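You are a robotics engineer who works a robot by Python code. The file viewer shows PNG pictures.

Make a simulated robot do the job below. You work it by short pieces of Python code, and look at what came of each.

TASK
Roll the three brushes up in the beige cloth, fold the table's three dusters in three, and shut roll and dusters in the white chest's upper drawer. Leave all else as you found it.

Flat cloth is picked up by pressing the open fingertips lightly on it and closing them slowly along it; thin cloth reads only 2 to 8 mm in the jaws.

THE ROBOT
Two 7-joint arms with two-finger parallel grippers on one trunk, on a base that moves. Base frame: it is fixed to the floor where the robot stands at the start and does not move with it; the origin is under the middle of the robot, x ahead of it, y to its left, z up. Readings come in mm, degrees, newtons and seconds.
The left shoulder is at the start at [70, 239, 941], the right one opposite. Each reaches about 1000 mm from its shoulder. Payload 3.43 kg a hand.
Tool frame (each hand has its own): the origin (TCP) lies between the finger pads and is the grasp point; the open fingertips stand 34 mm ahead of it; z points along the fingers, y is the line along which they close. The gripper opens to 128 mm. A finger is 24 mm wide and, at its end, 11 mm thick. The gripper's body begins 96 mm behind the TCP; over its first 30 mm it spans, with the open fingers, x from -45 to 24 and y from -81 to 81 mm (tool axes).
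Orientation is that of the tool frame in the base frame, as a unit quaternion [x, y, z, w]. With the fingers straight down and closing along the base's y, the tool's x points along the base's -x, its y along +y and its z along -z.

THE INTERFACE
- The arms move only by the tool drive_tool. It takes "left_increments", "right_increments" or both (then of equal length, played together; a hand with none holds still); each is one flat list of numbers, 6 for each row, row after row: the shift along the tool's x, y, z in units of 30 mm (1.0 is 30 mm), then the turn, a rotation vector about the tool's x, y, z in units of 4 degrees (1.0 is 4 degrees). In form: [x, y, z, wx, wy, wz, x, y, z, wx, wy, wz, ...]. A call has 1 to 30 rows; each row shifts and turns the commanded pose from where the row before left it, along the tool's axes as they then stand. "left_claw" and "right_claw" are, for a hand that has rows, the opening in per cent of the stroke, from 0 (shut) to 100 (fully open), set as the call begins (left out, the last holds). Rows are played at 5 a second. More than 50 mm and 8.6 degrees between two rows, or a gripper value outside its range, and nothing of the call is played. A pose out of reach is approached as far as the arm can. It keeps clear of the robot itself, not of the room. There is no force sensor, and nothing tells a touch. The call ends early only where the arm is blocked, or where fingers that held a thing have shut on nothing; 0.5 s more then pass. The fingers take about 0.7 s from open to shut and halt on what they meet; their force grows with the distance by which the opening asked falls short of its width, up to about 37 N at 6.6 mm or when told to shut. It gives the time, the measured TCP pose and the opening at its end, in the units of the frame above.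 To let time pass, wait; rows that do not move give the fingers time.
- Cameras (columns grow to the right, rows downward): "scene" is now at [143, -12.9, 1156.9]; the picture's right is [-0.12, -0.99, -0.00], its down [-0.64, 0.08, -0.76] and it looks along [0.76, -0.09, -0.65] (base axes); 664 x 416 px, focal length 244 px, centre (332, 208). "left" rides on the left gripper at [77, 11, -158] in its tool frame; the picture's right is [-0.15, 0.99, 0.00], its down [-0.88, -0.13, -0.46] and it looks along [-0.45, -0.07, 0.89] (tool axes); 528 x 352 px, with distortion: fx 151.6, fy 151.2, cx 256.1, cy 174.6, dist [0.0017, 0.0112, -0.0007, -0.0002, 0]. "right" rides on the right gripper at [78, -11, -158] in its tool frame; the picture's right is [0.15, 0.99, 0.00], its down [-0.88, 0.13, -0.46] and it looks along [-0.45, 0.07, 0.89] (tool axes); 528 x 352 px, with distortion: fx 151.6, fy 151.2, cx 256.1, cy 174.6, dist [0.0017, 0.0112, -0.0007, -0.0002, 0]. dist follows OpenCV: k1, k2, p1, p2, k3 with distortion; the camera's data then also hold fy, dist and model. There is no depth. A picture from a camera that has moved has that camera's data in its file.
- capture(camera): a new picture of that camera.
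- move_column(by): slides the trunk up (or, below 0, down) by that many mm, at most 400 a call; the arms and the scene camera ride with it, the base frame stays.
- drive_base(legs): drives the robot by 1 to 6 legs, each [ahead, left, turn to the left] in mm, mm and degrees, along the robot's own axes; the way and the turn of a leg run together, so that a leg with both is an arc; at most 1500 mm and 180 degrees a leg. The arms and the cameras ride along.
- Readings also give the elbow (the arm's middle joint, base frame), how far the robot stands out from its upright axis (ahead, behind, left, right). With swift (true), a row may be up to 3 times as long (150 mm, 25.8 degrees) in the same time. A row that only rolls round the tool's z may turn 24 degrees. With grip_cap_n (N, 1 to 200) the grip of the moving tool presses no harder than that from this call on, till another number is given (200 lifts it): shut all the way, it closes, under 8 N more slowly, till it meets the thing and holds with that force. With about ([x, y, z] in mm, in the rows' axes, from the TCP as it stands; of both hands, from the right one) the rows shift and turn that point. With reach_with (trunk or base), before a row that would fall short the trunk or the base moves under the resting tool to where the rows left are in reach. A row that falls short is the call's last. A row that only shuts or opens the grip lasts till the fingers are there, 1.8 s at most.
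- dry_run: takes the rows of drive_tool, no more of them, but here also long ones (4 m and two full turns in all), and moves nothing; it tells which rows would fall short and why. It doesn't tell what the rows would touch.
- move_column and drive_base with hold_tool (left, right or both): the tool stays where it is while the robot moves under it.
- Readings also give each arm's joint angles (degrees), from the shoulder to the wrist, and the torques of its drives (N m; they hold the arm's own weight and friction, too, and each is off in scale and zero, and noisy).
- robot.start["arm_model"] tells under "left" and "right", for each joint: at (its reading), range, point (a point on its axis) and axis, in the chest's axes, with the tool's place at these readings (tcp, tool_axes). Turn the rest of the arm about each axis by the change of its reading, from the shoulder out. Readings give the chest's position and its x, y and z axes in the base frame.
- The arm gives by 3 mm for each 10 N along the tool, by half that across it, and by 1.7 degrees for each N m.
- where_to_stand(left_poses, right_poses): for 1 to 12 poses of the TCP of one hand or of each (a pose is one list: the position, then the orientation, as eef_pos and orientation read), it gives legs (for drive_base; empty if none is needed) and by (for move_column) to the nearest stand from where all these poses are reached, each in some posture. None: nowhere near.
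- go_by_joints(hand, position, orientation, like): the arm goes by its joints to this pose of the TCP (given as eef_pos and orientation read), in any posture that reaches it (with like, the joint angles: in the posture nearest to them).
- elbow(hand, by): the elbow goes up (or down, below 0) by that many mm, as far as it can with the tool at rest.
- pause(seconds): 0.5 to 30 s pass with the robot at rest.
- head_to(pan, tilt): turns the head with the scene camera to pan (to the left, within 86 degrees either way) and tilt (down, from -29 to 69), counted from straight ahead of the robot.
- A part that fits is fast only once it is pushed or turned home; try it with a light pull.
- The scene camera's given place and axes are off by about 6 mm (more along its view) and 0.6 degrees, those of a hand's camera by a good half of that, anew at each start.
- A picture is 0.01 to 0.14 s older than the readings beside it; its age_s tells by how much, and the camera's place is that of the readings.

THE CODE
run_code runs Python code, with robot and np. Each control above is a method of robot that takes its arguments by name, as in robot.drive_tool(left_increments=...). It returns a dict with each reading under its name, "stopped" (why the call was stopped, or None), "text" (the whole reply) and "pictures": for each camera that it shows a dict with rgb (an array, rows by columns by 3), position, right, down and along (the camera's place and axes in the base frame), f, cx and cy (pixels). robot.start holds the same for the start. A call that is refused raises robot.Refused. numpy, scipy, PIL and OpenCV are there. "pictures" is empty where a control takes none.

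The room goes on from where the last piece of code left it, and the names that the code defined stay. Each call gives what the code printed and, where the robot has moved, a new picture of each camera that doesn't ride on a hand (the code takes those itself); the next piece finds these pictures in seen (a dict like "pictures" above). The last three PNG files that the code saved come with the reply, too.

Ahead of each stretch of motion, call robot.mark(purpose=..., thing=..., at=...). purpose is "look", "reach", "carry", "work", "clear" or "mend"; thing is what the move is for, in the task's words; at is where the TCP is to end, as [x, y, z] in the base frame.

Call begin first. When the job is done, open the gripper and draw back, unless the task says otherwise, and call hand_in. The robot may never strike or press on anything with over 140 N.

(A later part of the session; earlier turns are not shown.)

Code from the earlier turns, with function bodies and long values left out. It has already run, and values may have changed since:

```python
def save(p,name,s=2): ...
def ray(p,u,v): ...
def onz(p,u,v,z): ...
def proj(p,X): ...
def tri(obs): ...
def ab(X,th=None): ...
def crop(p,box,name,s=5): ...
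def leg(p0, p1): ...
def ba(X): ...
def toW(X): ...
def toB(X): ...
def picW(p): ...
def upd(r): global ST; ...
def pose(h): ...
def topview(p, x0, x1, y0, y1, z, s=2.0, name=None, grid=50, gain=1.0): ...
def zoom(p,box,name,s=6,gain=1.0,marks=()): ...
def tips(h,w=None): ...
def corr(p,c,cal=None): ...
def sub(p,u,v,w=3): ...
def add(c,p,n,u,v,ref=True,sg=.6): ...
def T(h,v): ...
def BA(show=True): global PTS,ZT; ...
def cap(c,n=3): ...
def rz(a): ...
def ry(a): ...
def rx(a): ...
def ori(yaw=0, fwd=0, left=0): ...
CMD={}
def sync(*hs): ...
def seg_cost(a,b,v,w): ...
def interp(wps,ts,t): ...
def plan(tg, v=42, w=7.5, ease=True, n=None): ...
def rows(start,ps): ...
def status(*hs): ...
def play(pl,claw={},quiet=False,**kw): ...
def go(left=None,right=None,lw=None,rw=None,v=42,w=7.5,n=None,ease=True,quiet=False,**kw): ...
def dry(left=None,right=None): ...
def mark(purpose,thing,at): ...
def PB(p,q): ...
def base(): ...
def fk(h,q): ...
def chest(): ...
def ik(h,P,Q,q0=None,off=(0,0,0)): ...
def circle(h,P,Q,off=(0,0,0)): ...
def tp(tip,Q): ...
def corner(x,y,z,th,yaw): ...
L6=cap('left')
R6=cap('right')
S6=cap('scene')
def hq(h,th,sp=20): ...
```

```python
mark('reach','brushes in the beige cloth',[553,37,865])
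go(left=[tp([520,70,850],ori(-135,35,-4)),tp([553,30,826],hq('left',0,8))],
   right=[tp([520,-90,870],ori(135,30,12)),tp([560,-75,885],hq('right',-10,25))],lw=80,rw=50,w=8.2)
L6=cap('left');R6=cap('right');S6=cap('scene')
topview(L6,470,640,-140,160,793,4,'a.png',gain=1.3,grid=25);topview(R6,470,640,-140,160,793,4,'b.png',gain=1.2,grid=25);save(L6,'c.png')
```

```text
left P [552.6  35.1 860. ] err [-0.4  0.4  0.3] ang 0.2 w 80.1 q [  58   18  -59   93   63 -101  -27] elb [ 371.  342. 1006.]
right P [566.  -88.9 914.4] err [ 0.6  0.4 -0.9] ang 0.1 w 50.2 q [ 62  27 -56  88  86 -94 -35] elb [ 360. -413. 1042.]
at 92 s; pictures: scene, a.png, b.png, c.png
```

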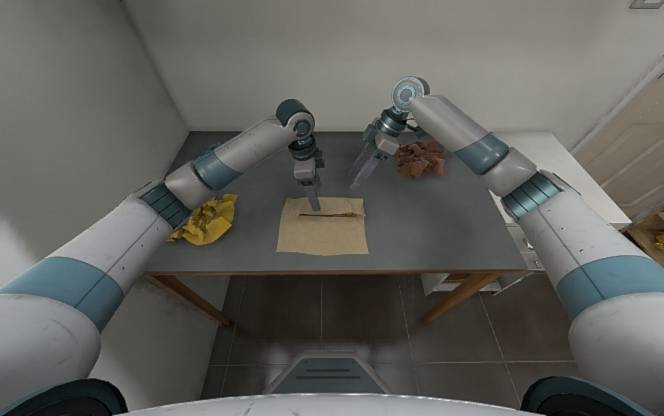

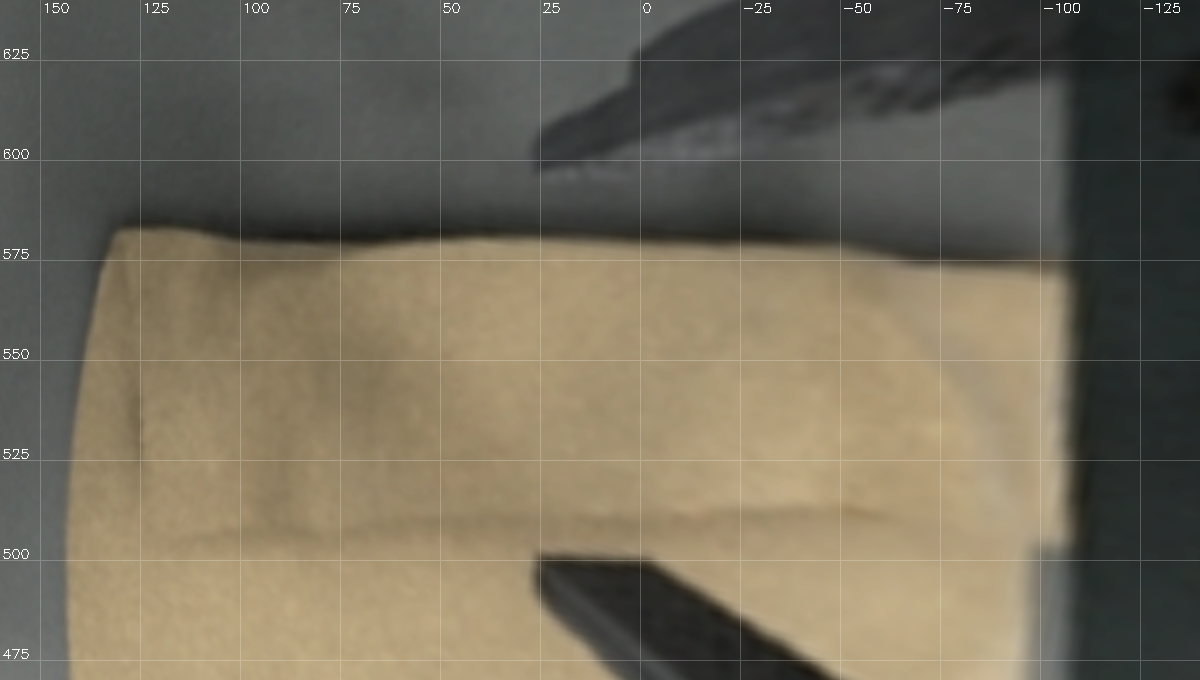

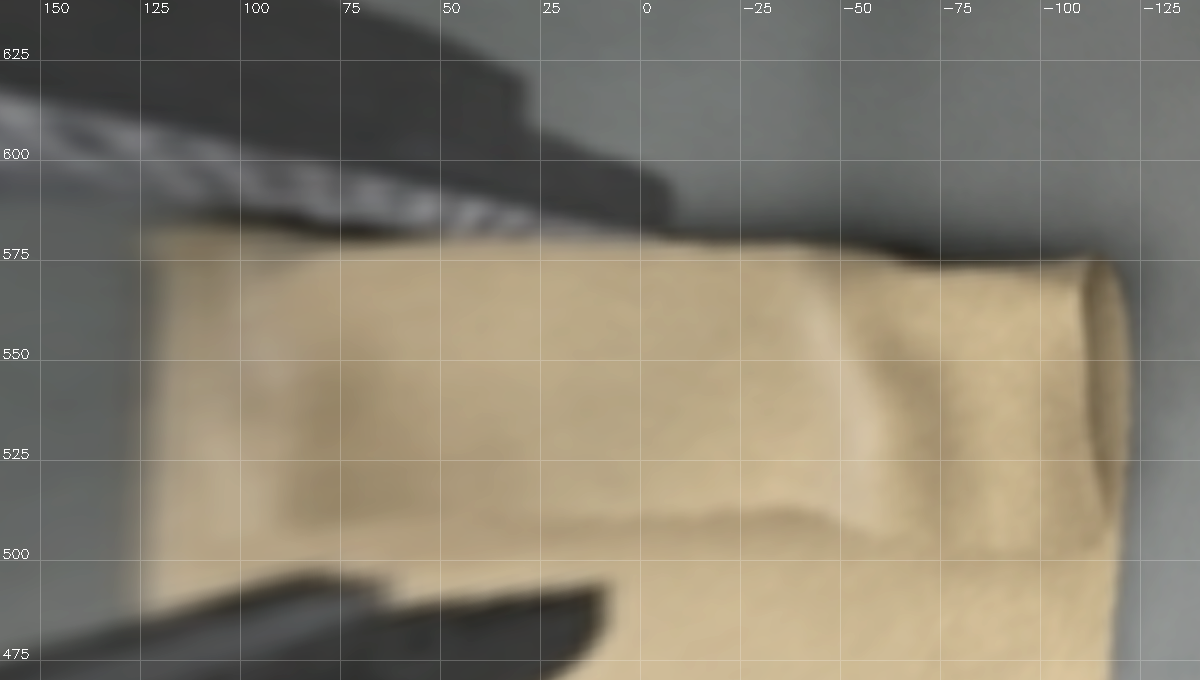

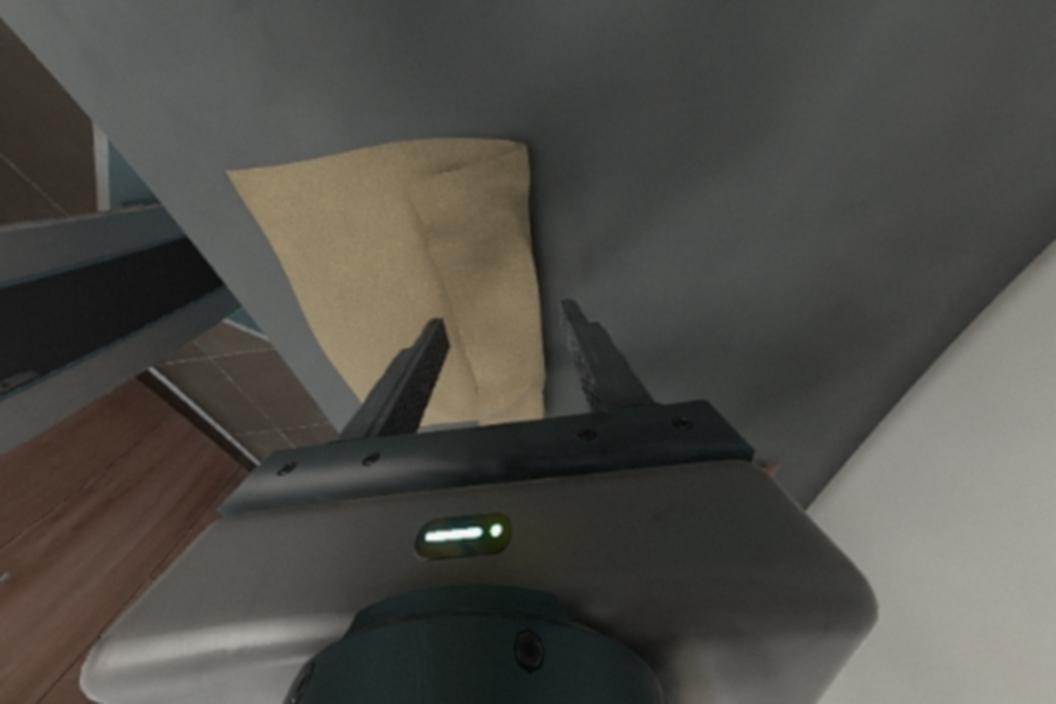

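```python
print(onz(S6,330,270.5,778),onz(L6,113.5,85,780))
mark('reach','brushes in the beige cloth',[537,35,818])
go(left=[tp([538,30,805],hq('left',0,8)),tp([537,30,784.3],hq('left',0,8))],lw=100,v=20)
go(lw=0,grip_cap_n=12)
L6=cap('left');R6=cap('right');S6=cap('scene')
zoom(L6,(100,50,340,230),'a.png',5,1.5);zoom(R6,(130,100,370,240),'b.png',5,1.2);zoom(S6,(260,170,390,260),'c.png',8,1.3)
```

```text
[337.7  -7.8 778. ] [393.4 143.8 780. ]
left P [536.8  34.6 817.8] err [-0.2 -0.2 -0.2] ang 0.3 w 100.0 q [ 54  19 -61  94  60 -98 -27] elb [355. 346. 983.]
left P [536.8  34.7 818.4] err [-0.2 -0.   0.4] ang 0.2 w 48.6 q [ 54  19 -61  94  60 -98 -27] elb [355. 346. 983.]
at 98 s; pictures: scene, a.png, b.png, c.png
```

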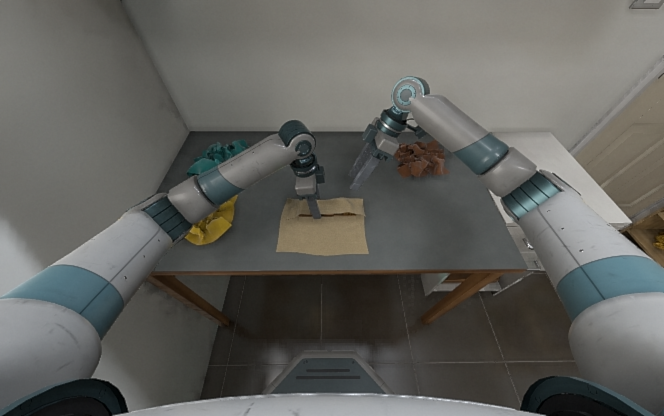

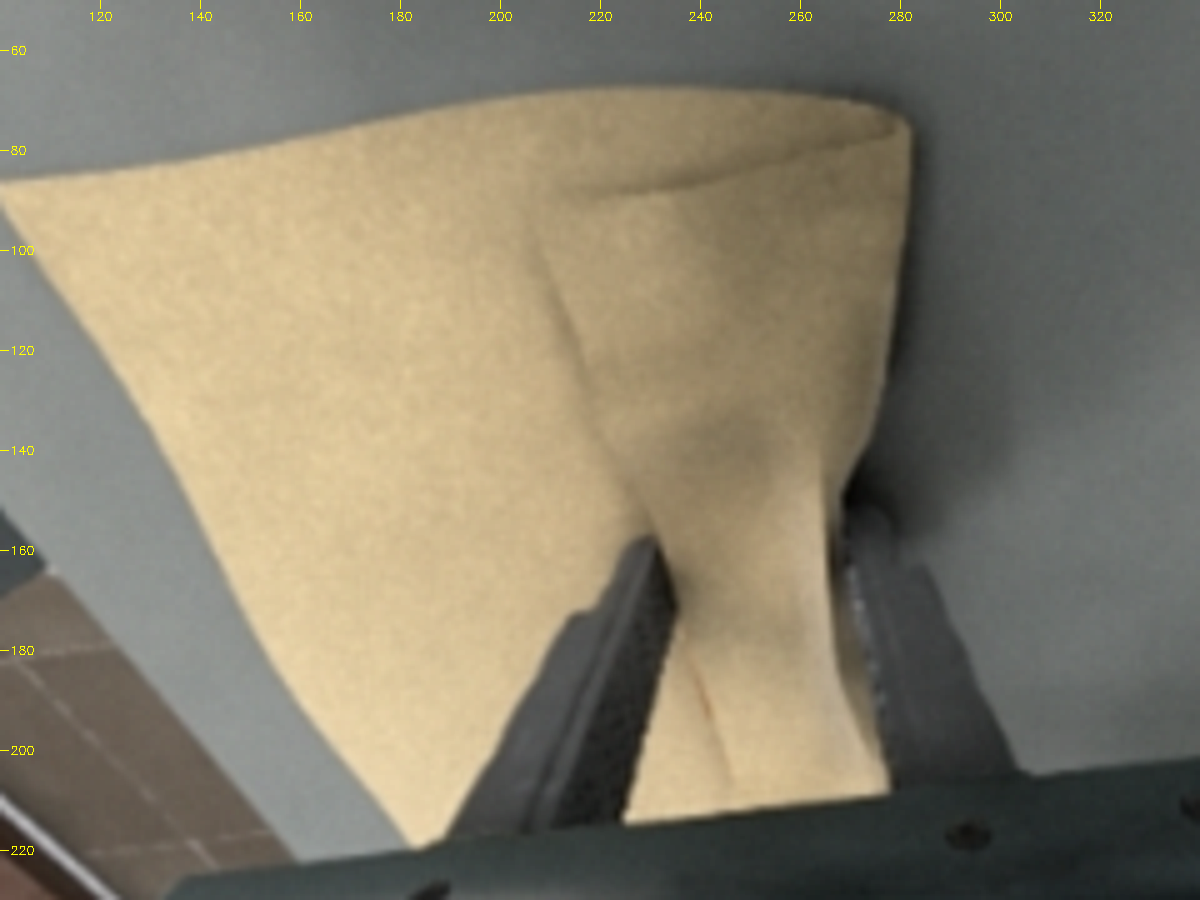

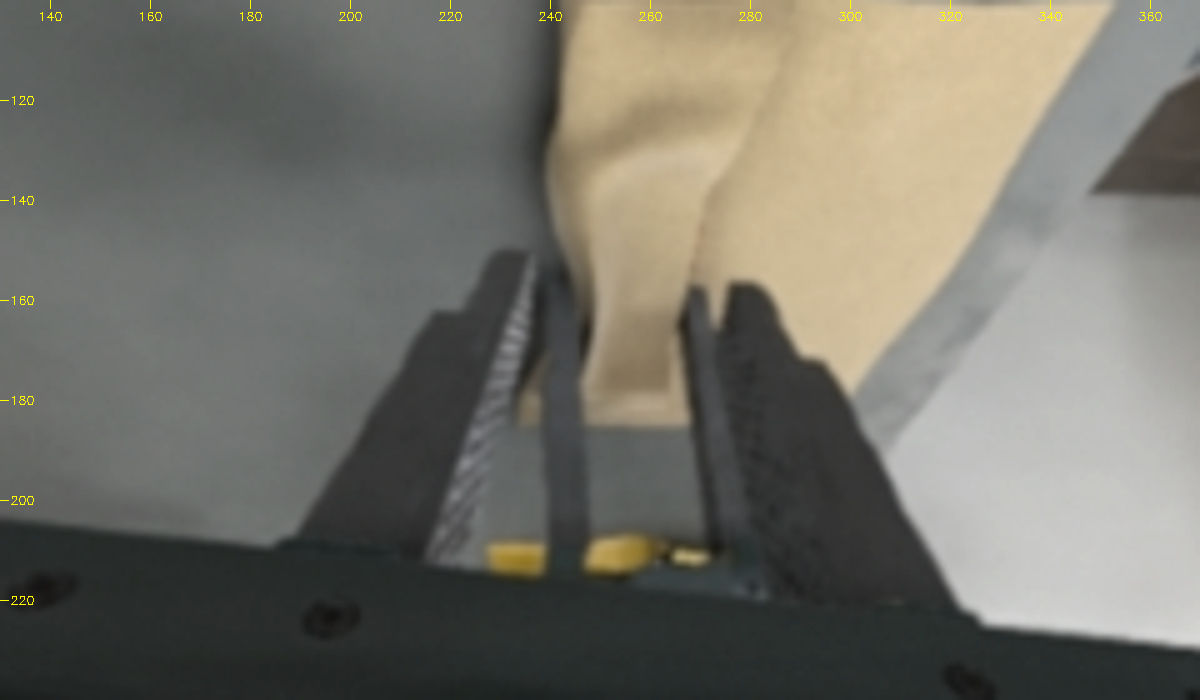

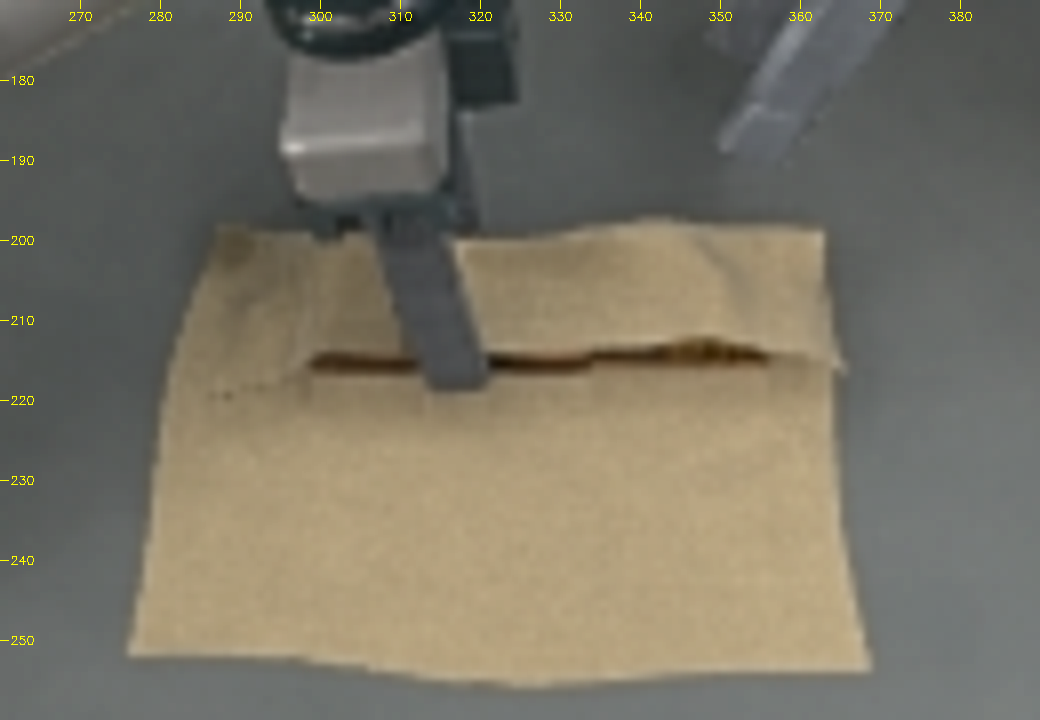

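```python
def hold(c,Q,d):return (np.array(c,float)-Q.apply([0,0,d]),Q)
mark('work','brushes in the beige cloth, rolling',[507,35,846])
go(left=[hold([537,30,803],hq('left',12,8),31),hold([537,30,826],hq('left',50,8),31),hold([537,30,842],hq('left',80,8),31)],lw=0,grip_cap_n=20,v=20,w=6.5)
L6=cap('left');R6=cap('right');S6=cap('scene')
zoom(L6,(100,50,340,230),'a.png',5,1.5);zoom(R6,(130,80,370,240),'b.png',5,1.2);zoom(S6,(260,170,390,260),'c.png',8,1.3)
```

```text
left P [506.3  34.3 847.4] err [-0.4 -0.   0.1] ang 0.2 w 46.8 q [ 37  28 -87 119 -41 -82  -3] elb [248. 405. 898.]
at 101 s; pictures: scene, a.png, b.png, c.png
```

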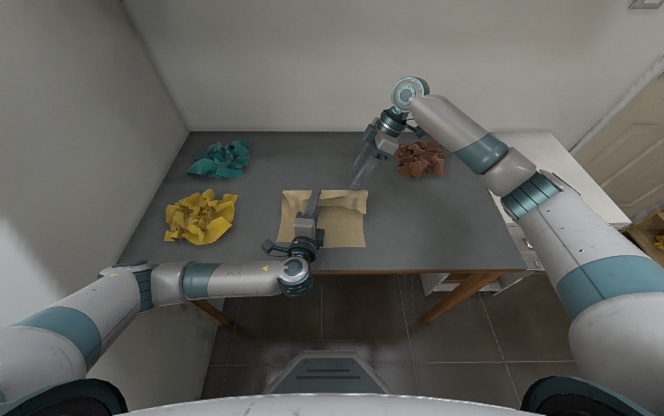

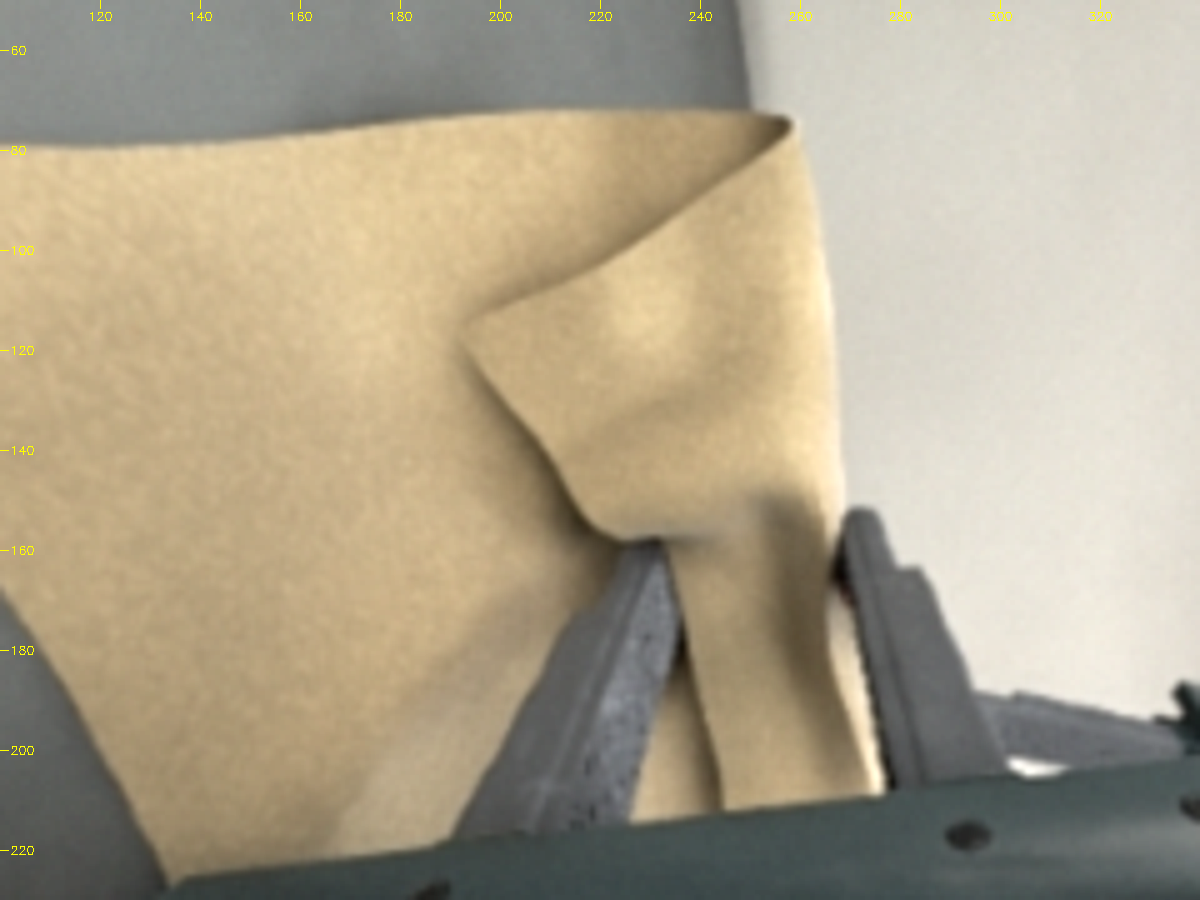

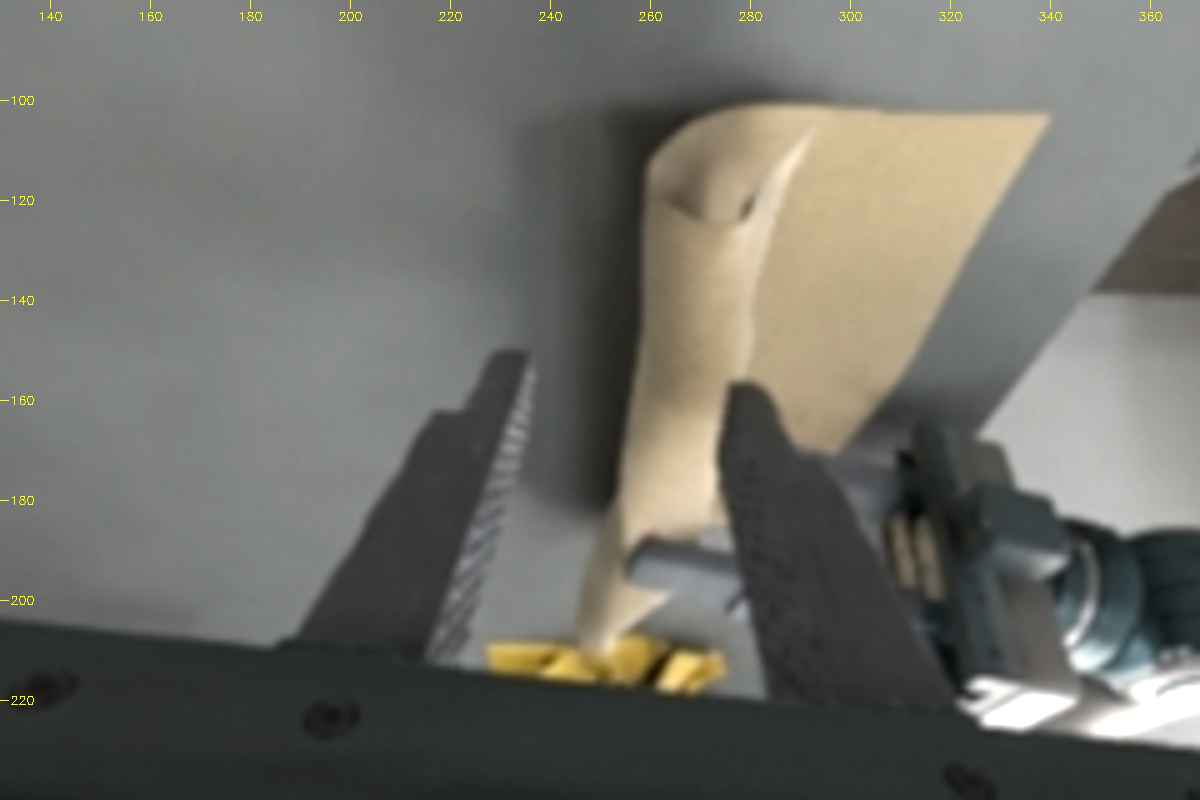

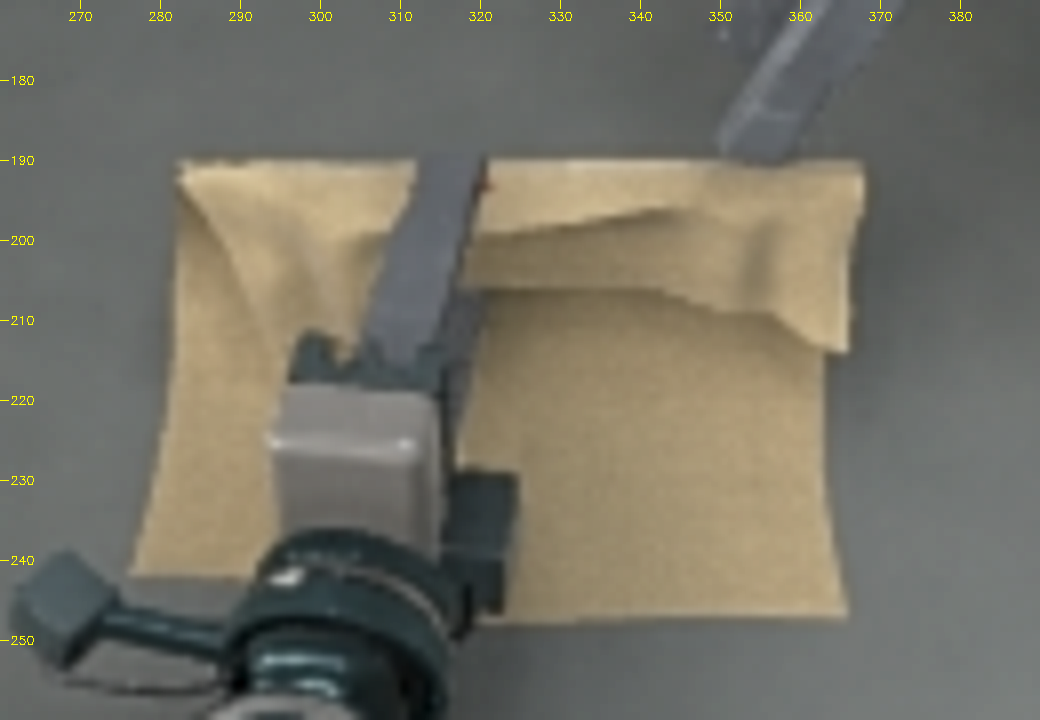

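```python
def back(pq,d):return (pq[0]-pq[1].apply([0,0,d]),pq[1])
G=tp([534,-4,825],hq('right',-10,25))
mark('work','brushes in the beige cloth, rolling',G[0])
go(right=[back(G,62),G],rw=64,v=28)
go(rw=0,grip_cap_n=10)
L6=cap('left');R6=cap('right');S6=cap('scene')
zoom(L6,(100,50,340,230),'a.png',5,1.5);zoom(R6,(130,40,370,220),'b.png',5,1.2);zoom(S6,(260,170,390,260),'c.png',8,1.3)
```

```text
right P [540.1 -17.6 854.7] err [ 0.8  0.8 -0.6] ang 0.1 w 64.2 q [ 57  21 -59  88  80 -88 -31] elb [ 358. -369. 1004.]
right P [539.7 -17.2 854.4] err [ 0.3  1.2 -0.9] ang 0.3 w 15.4 q [ 58  21 -60  88  80 -88 -31] elb [ 359. -372. 1006.]
at 106 s; pictures: scene, a.png, b.png, c.png
```

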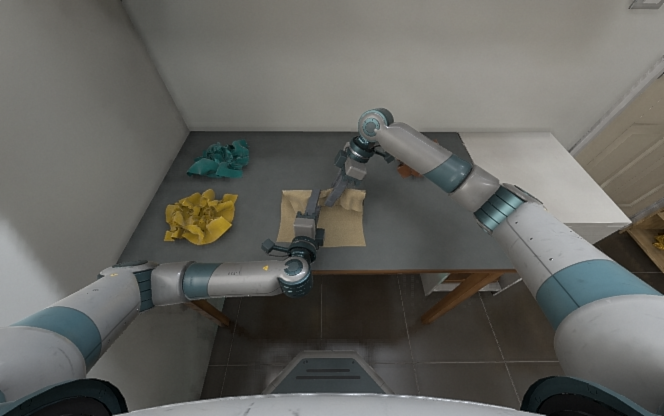

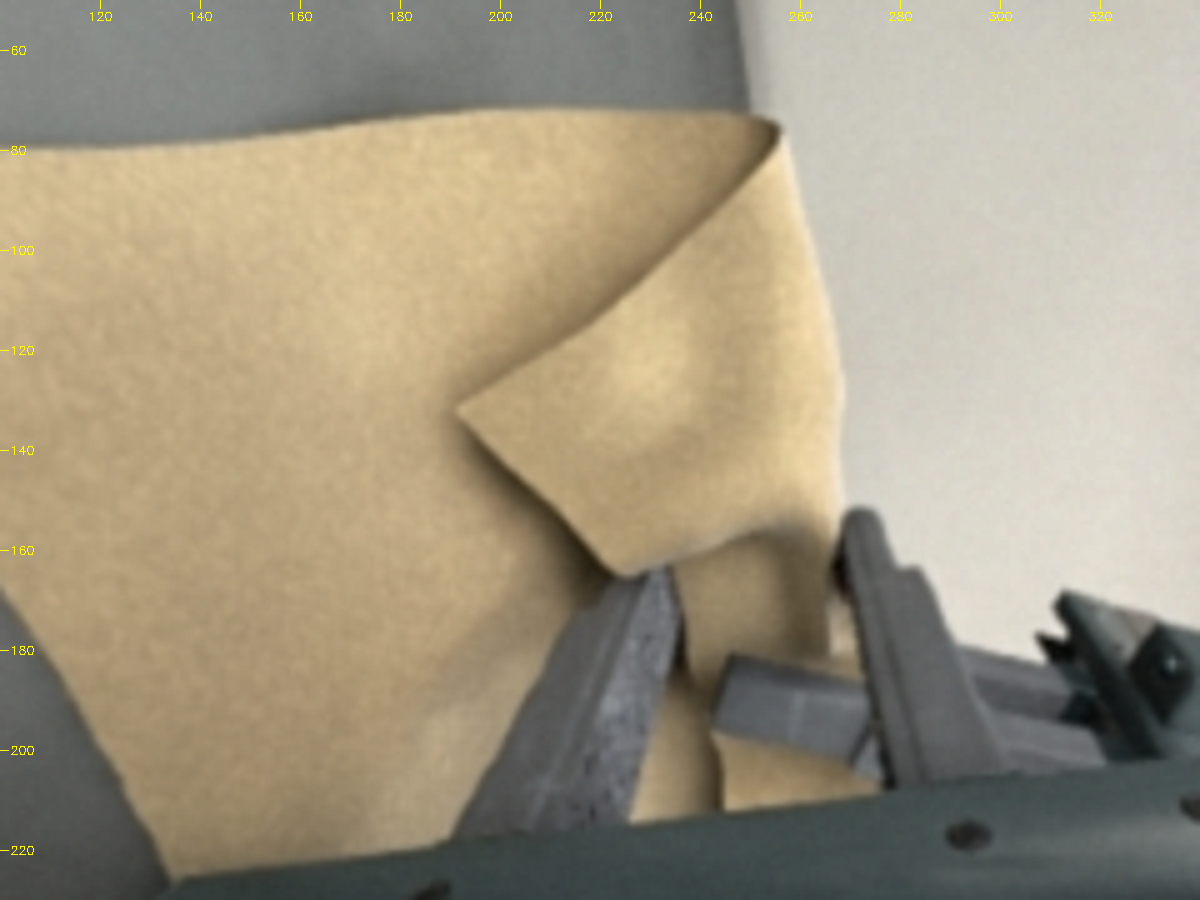

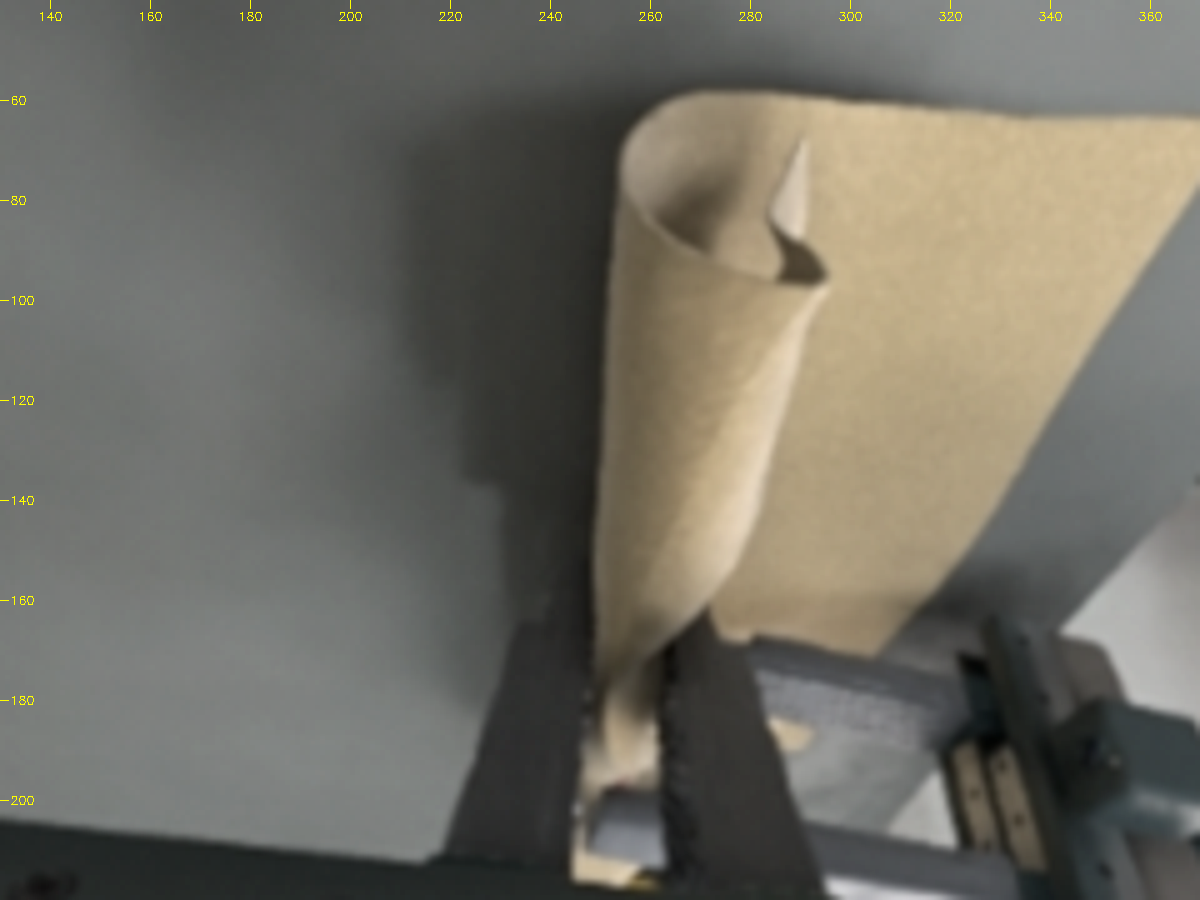

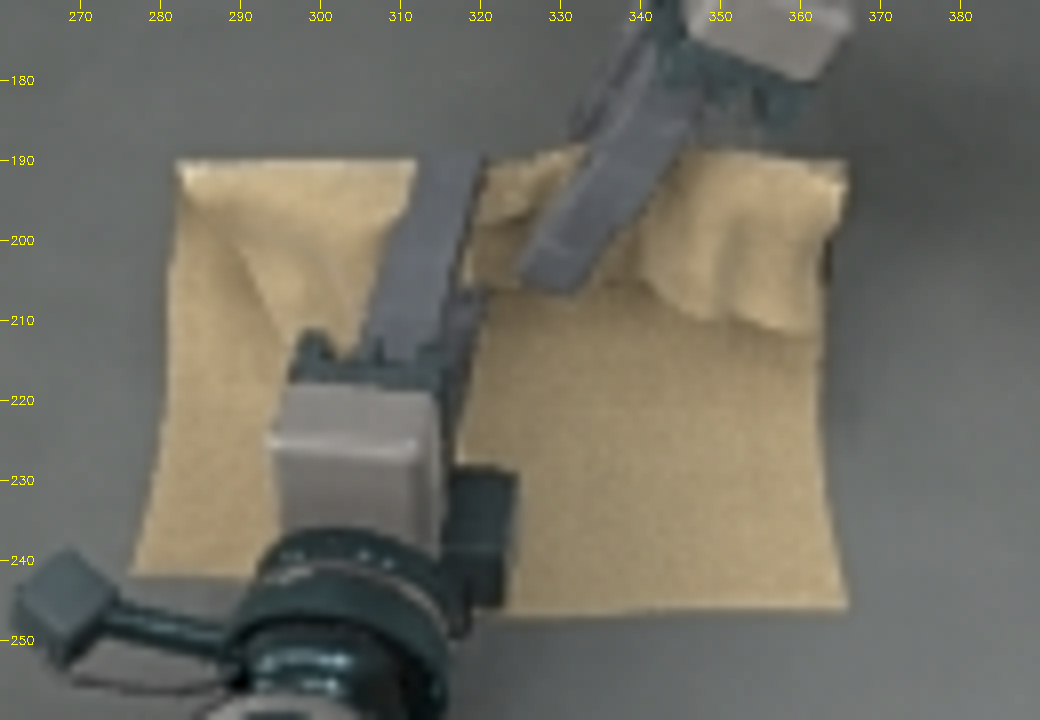

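```python
go(rw=0,grip_cap_n=16,quiet=True)
go(lw=62,quiet=True)
go(left=[back(CMD['left'],55)],v=22,quiet=True)
L6=cap('left');R6=cap('right');S6=cap('scene');status()
zoom(L6,(140,70,340,230),'a.png',5,1.5);zoom(R6,(130,40,370,220),'b.png',5,1.2);zoom(S6,(260,170,390,260),'c.png',8,1.3)
```

```text
left P [452.8  42.4 856.7] err [-0.4  0.4 -0.1] ang 0.2 w 61.8 q [ 34  29 -90 126 -46 -87  -6] elb [226. 414. 886.]
right P [540.4 -17.1 854.2] err [ 1.1  1.3 -1.1] ang 0.3 w 15.1 q [ 58  21 -60  88  80 -88 -31] elb [ 359. -372. 1006.]
at 109 s; pictures: scene, a.png, b.png, c.png
```

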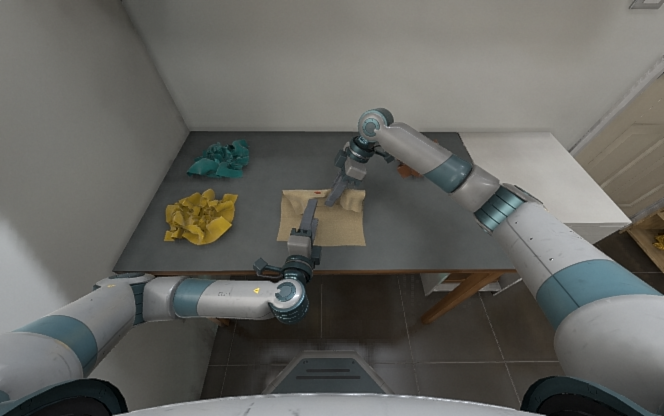

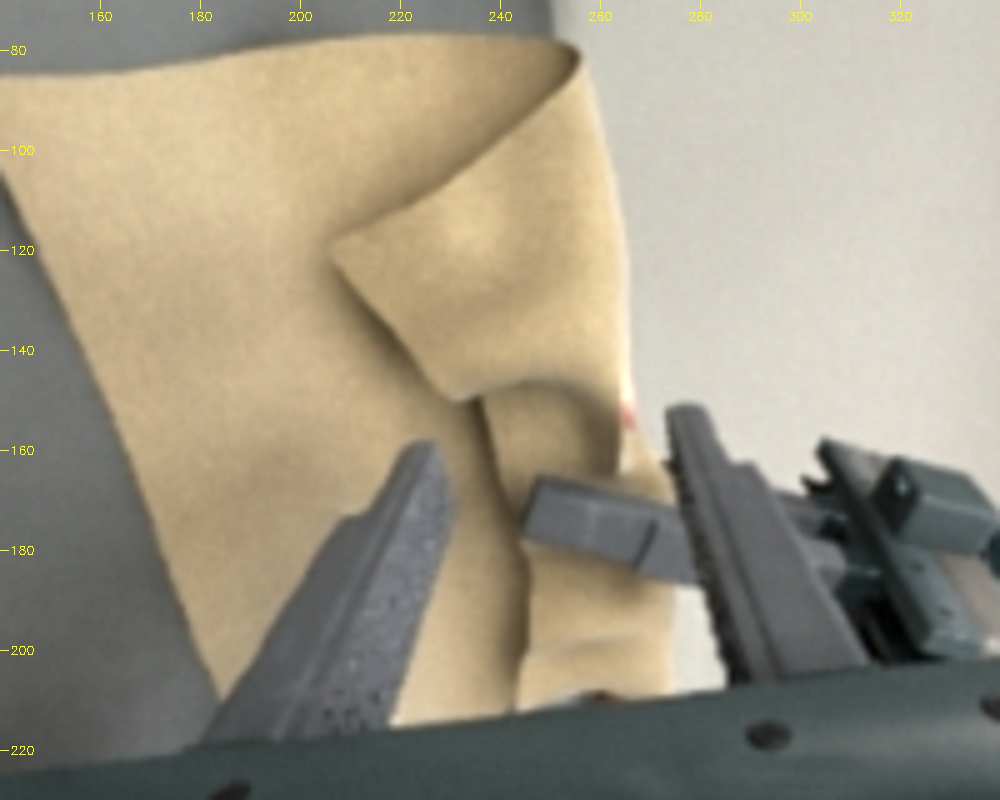

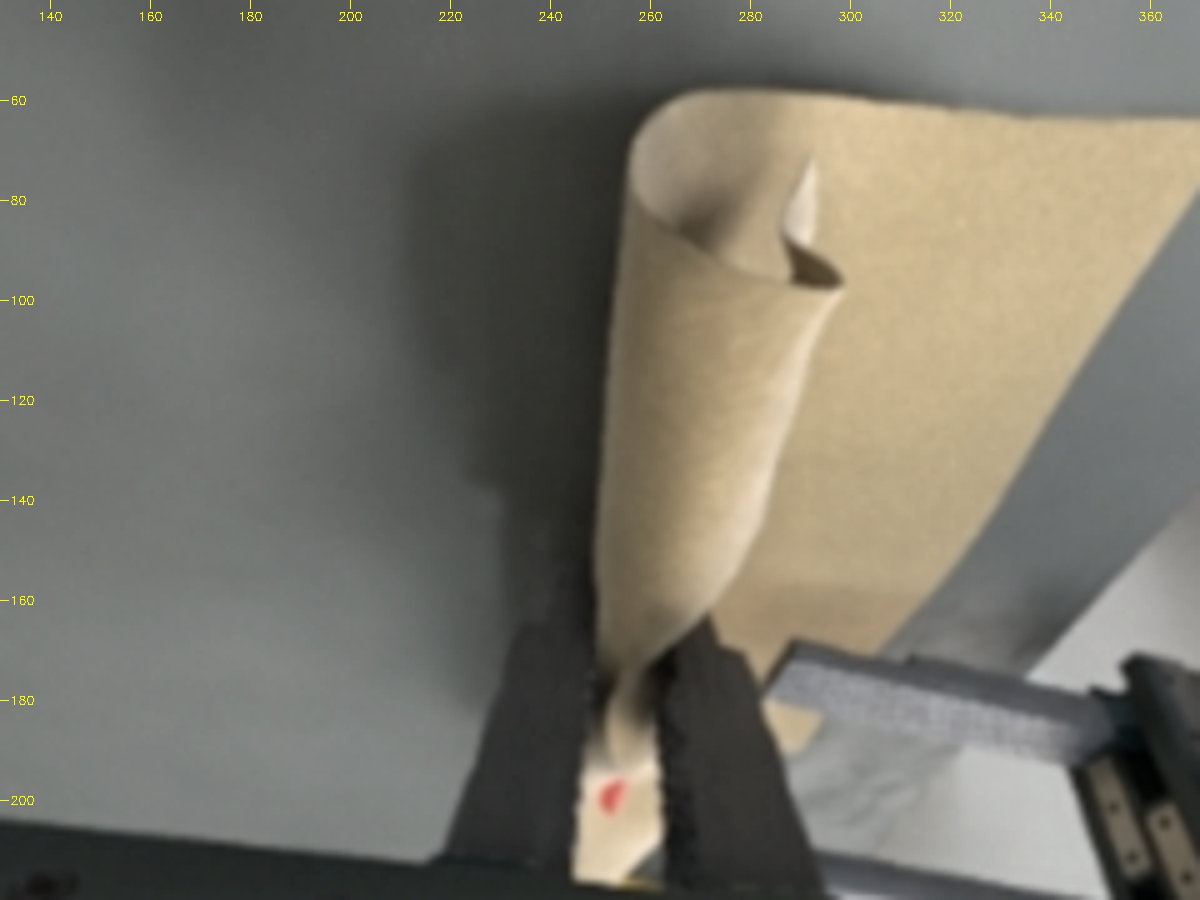

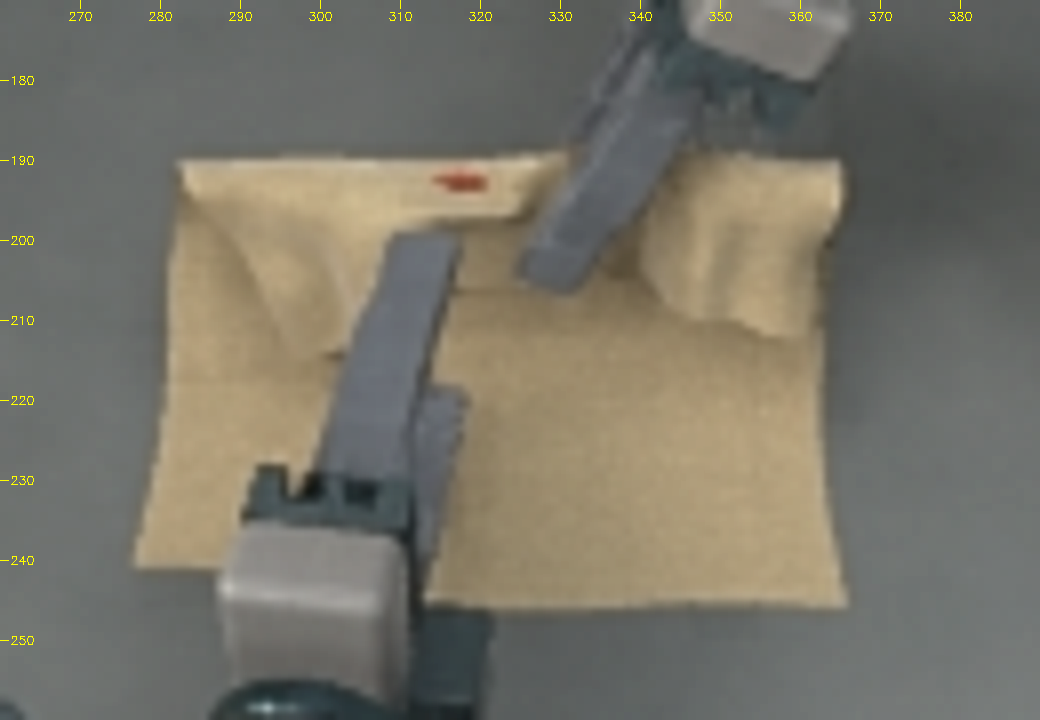

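```python
def rhold(c,th):
    Q=hq('right',th,25);tip=np.array([c[0],-4,c[1]])+17*np.array([np.sin(np.radians(th)),0,-np.cos(np.radians(th))]);return tp(tip,Q)
def lhold(c,th,bk=0,y=30,d=9):
    Q=hq('left',th,8);tip=np.array([c[0],y,c[1]])+d*np.array([np.sin(np.radians(th)),0,-np.cos(np.radians(th))]);return back(tp(tip,Q),bk)
Rp=[rhold((537,840),15),rhold((532,834),45),rhold((520,826),70)]
Lp=[lhold((537,842),52,70,50),lhold((532,836),18,72,50),lhold((520,826),-20,62,32)]
dry(Lp,Rp)
mark('work','brushes in the beige cloth, rolling',Rp[-1][0])
go(left=Lp,right=Rp,lw=90,v=25,w=7)
L6=cap('left');R6=cap('right');S6=cap('scene')
zoom(L6,(130,50,370,220),'a.png',5,1.5);zoom(R6,(130,40,370,220),'b.png',5,1.2);zoom(S6,(260,170,390,260),'c.png',8,1.3)
```

```text
every row is in reach
left P [548.8  45.3 906.7] err [-0.6 -0.1 -0.2] ang 0.3 w 89.8 q [  72   18  -71   77   91 -102  -30] elb [ 409.  335. 1091.]
right P [507.4 -17.4 829.6] err [ 0.3  0.9 -1.1] ang 0.2 w 15.1 q [ 28  31 -69 120 -24 -54 -17] elb [ 192. -435.  878.]
at 113 s; pictures: scene, a.png, b.png, c.png
```

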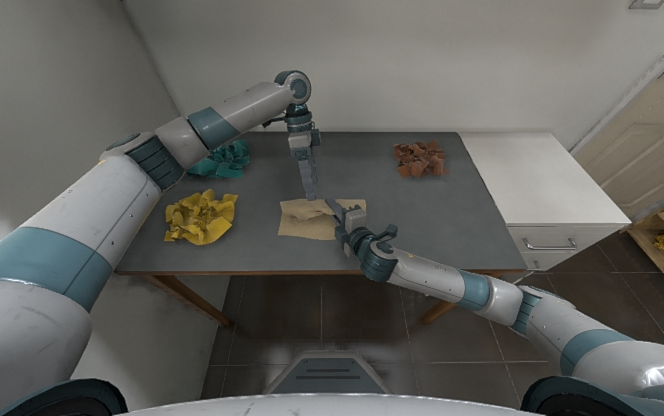

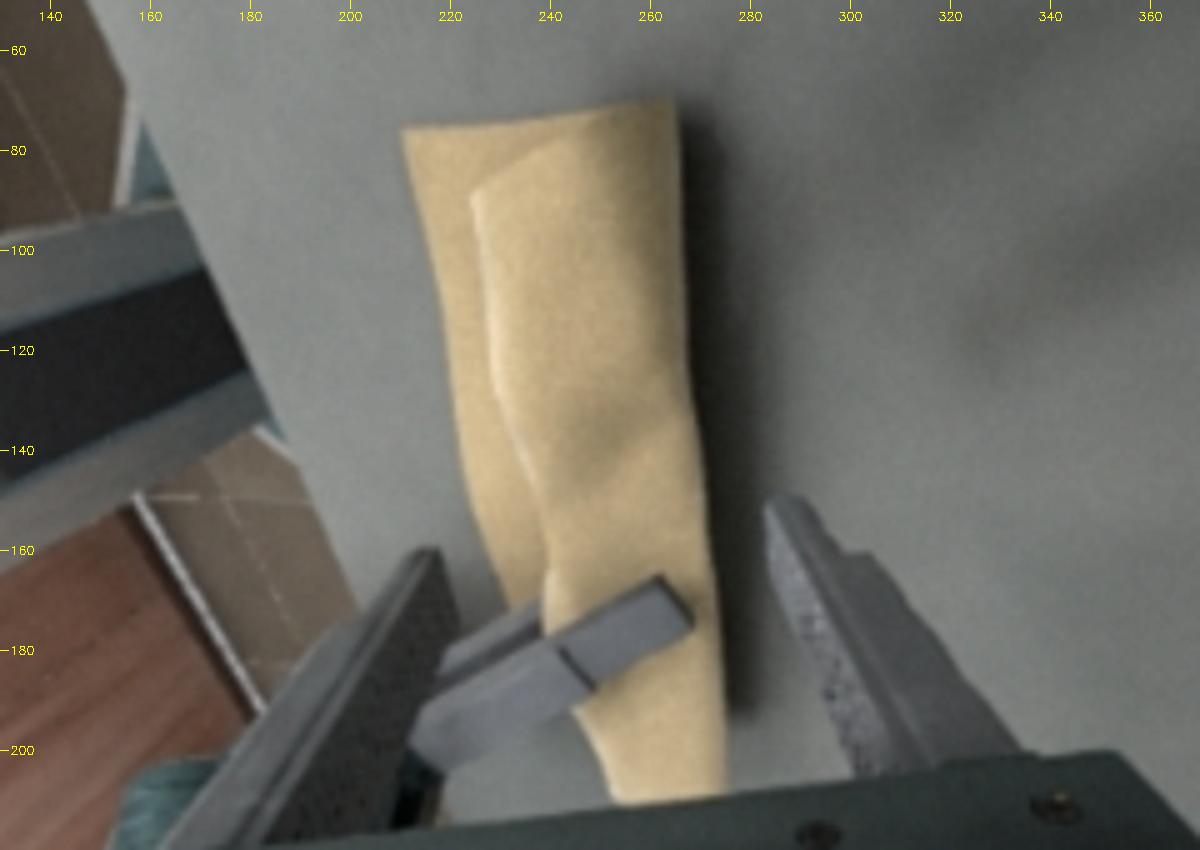

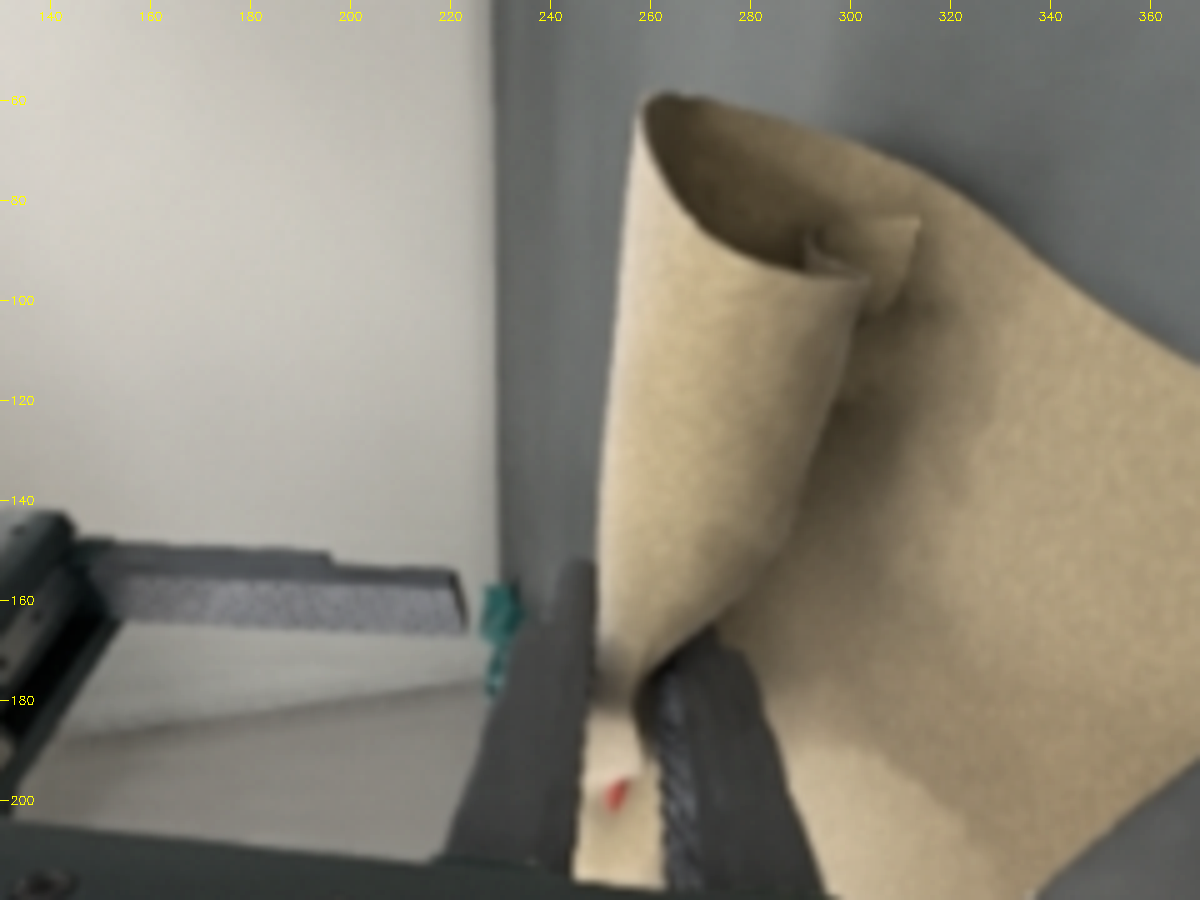

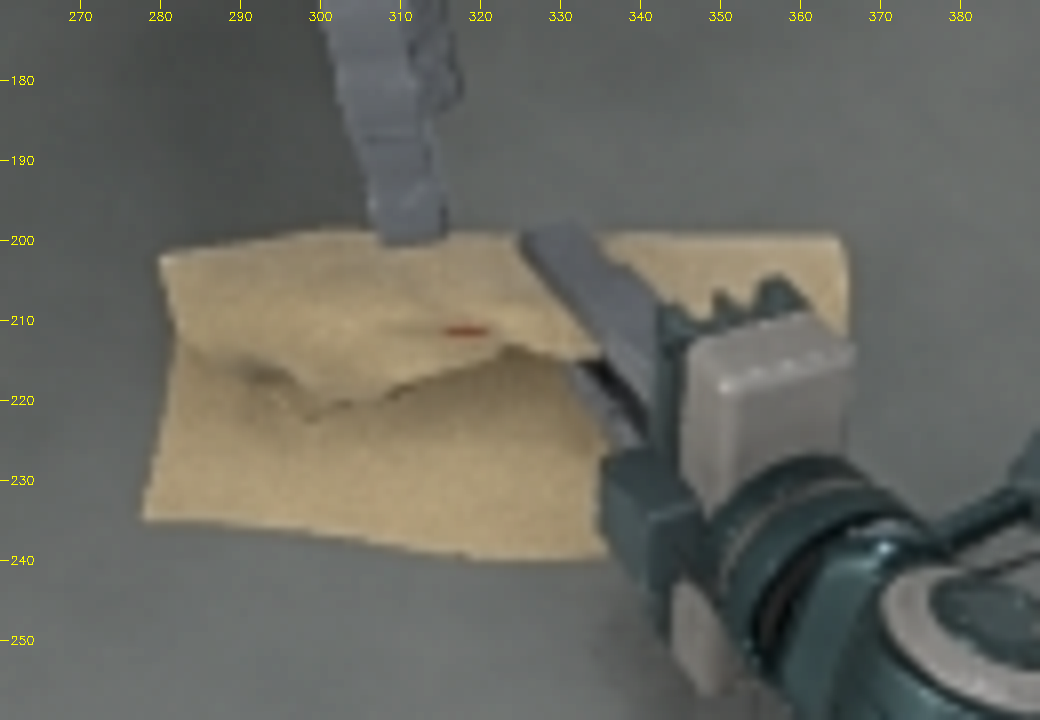

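```python
G=lhold((520,826),-20,0,35,11)
mark('work','brushes in the beige cloth, rolling',G[0])
go(left=[G],v=25)
go(lw=0,grip_cap_n=12)
L6=cap('left');R6=cap('right');S6=cap('scene')
zoom(L6,(130,50,370,220),'a.png',5,1.5);zoom(R6,(130,40,370,220),'b.png',5,1.2);zoom(S6,(260,170,390,260),'c.png',8,1.3)
```

```text
left P [527.7  39.6 847.5] err [-0.1 -0.1  0.2] ang 0.3 w 89.8 q [ 67  18 -74  79  88 -97 -29] elb [ 397.  340. 1060.]
left P [527.9  39.7 847.1] err [ 0.1 -0.  -0.2] ang 0.3 w 49.9 q [ 67  18 -74  79  88 -97 -29] elb [ 396.  340. 1060.]
at 119 s; pictures: scene, a.png, b.png, c.png
```

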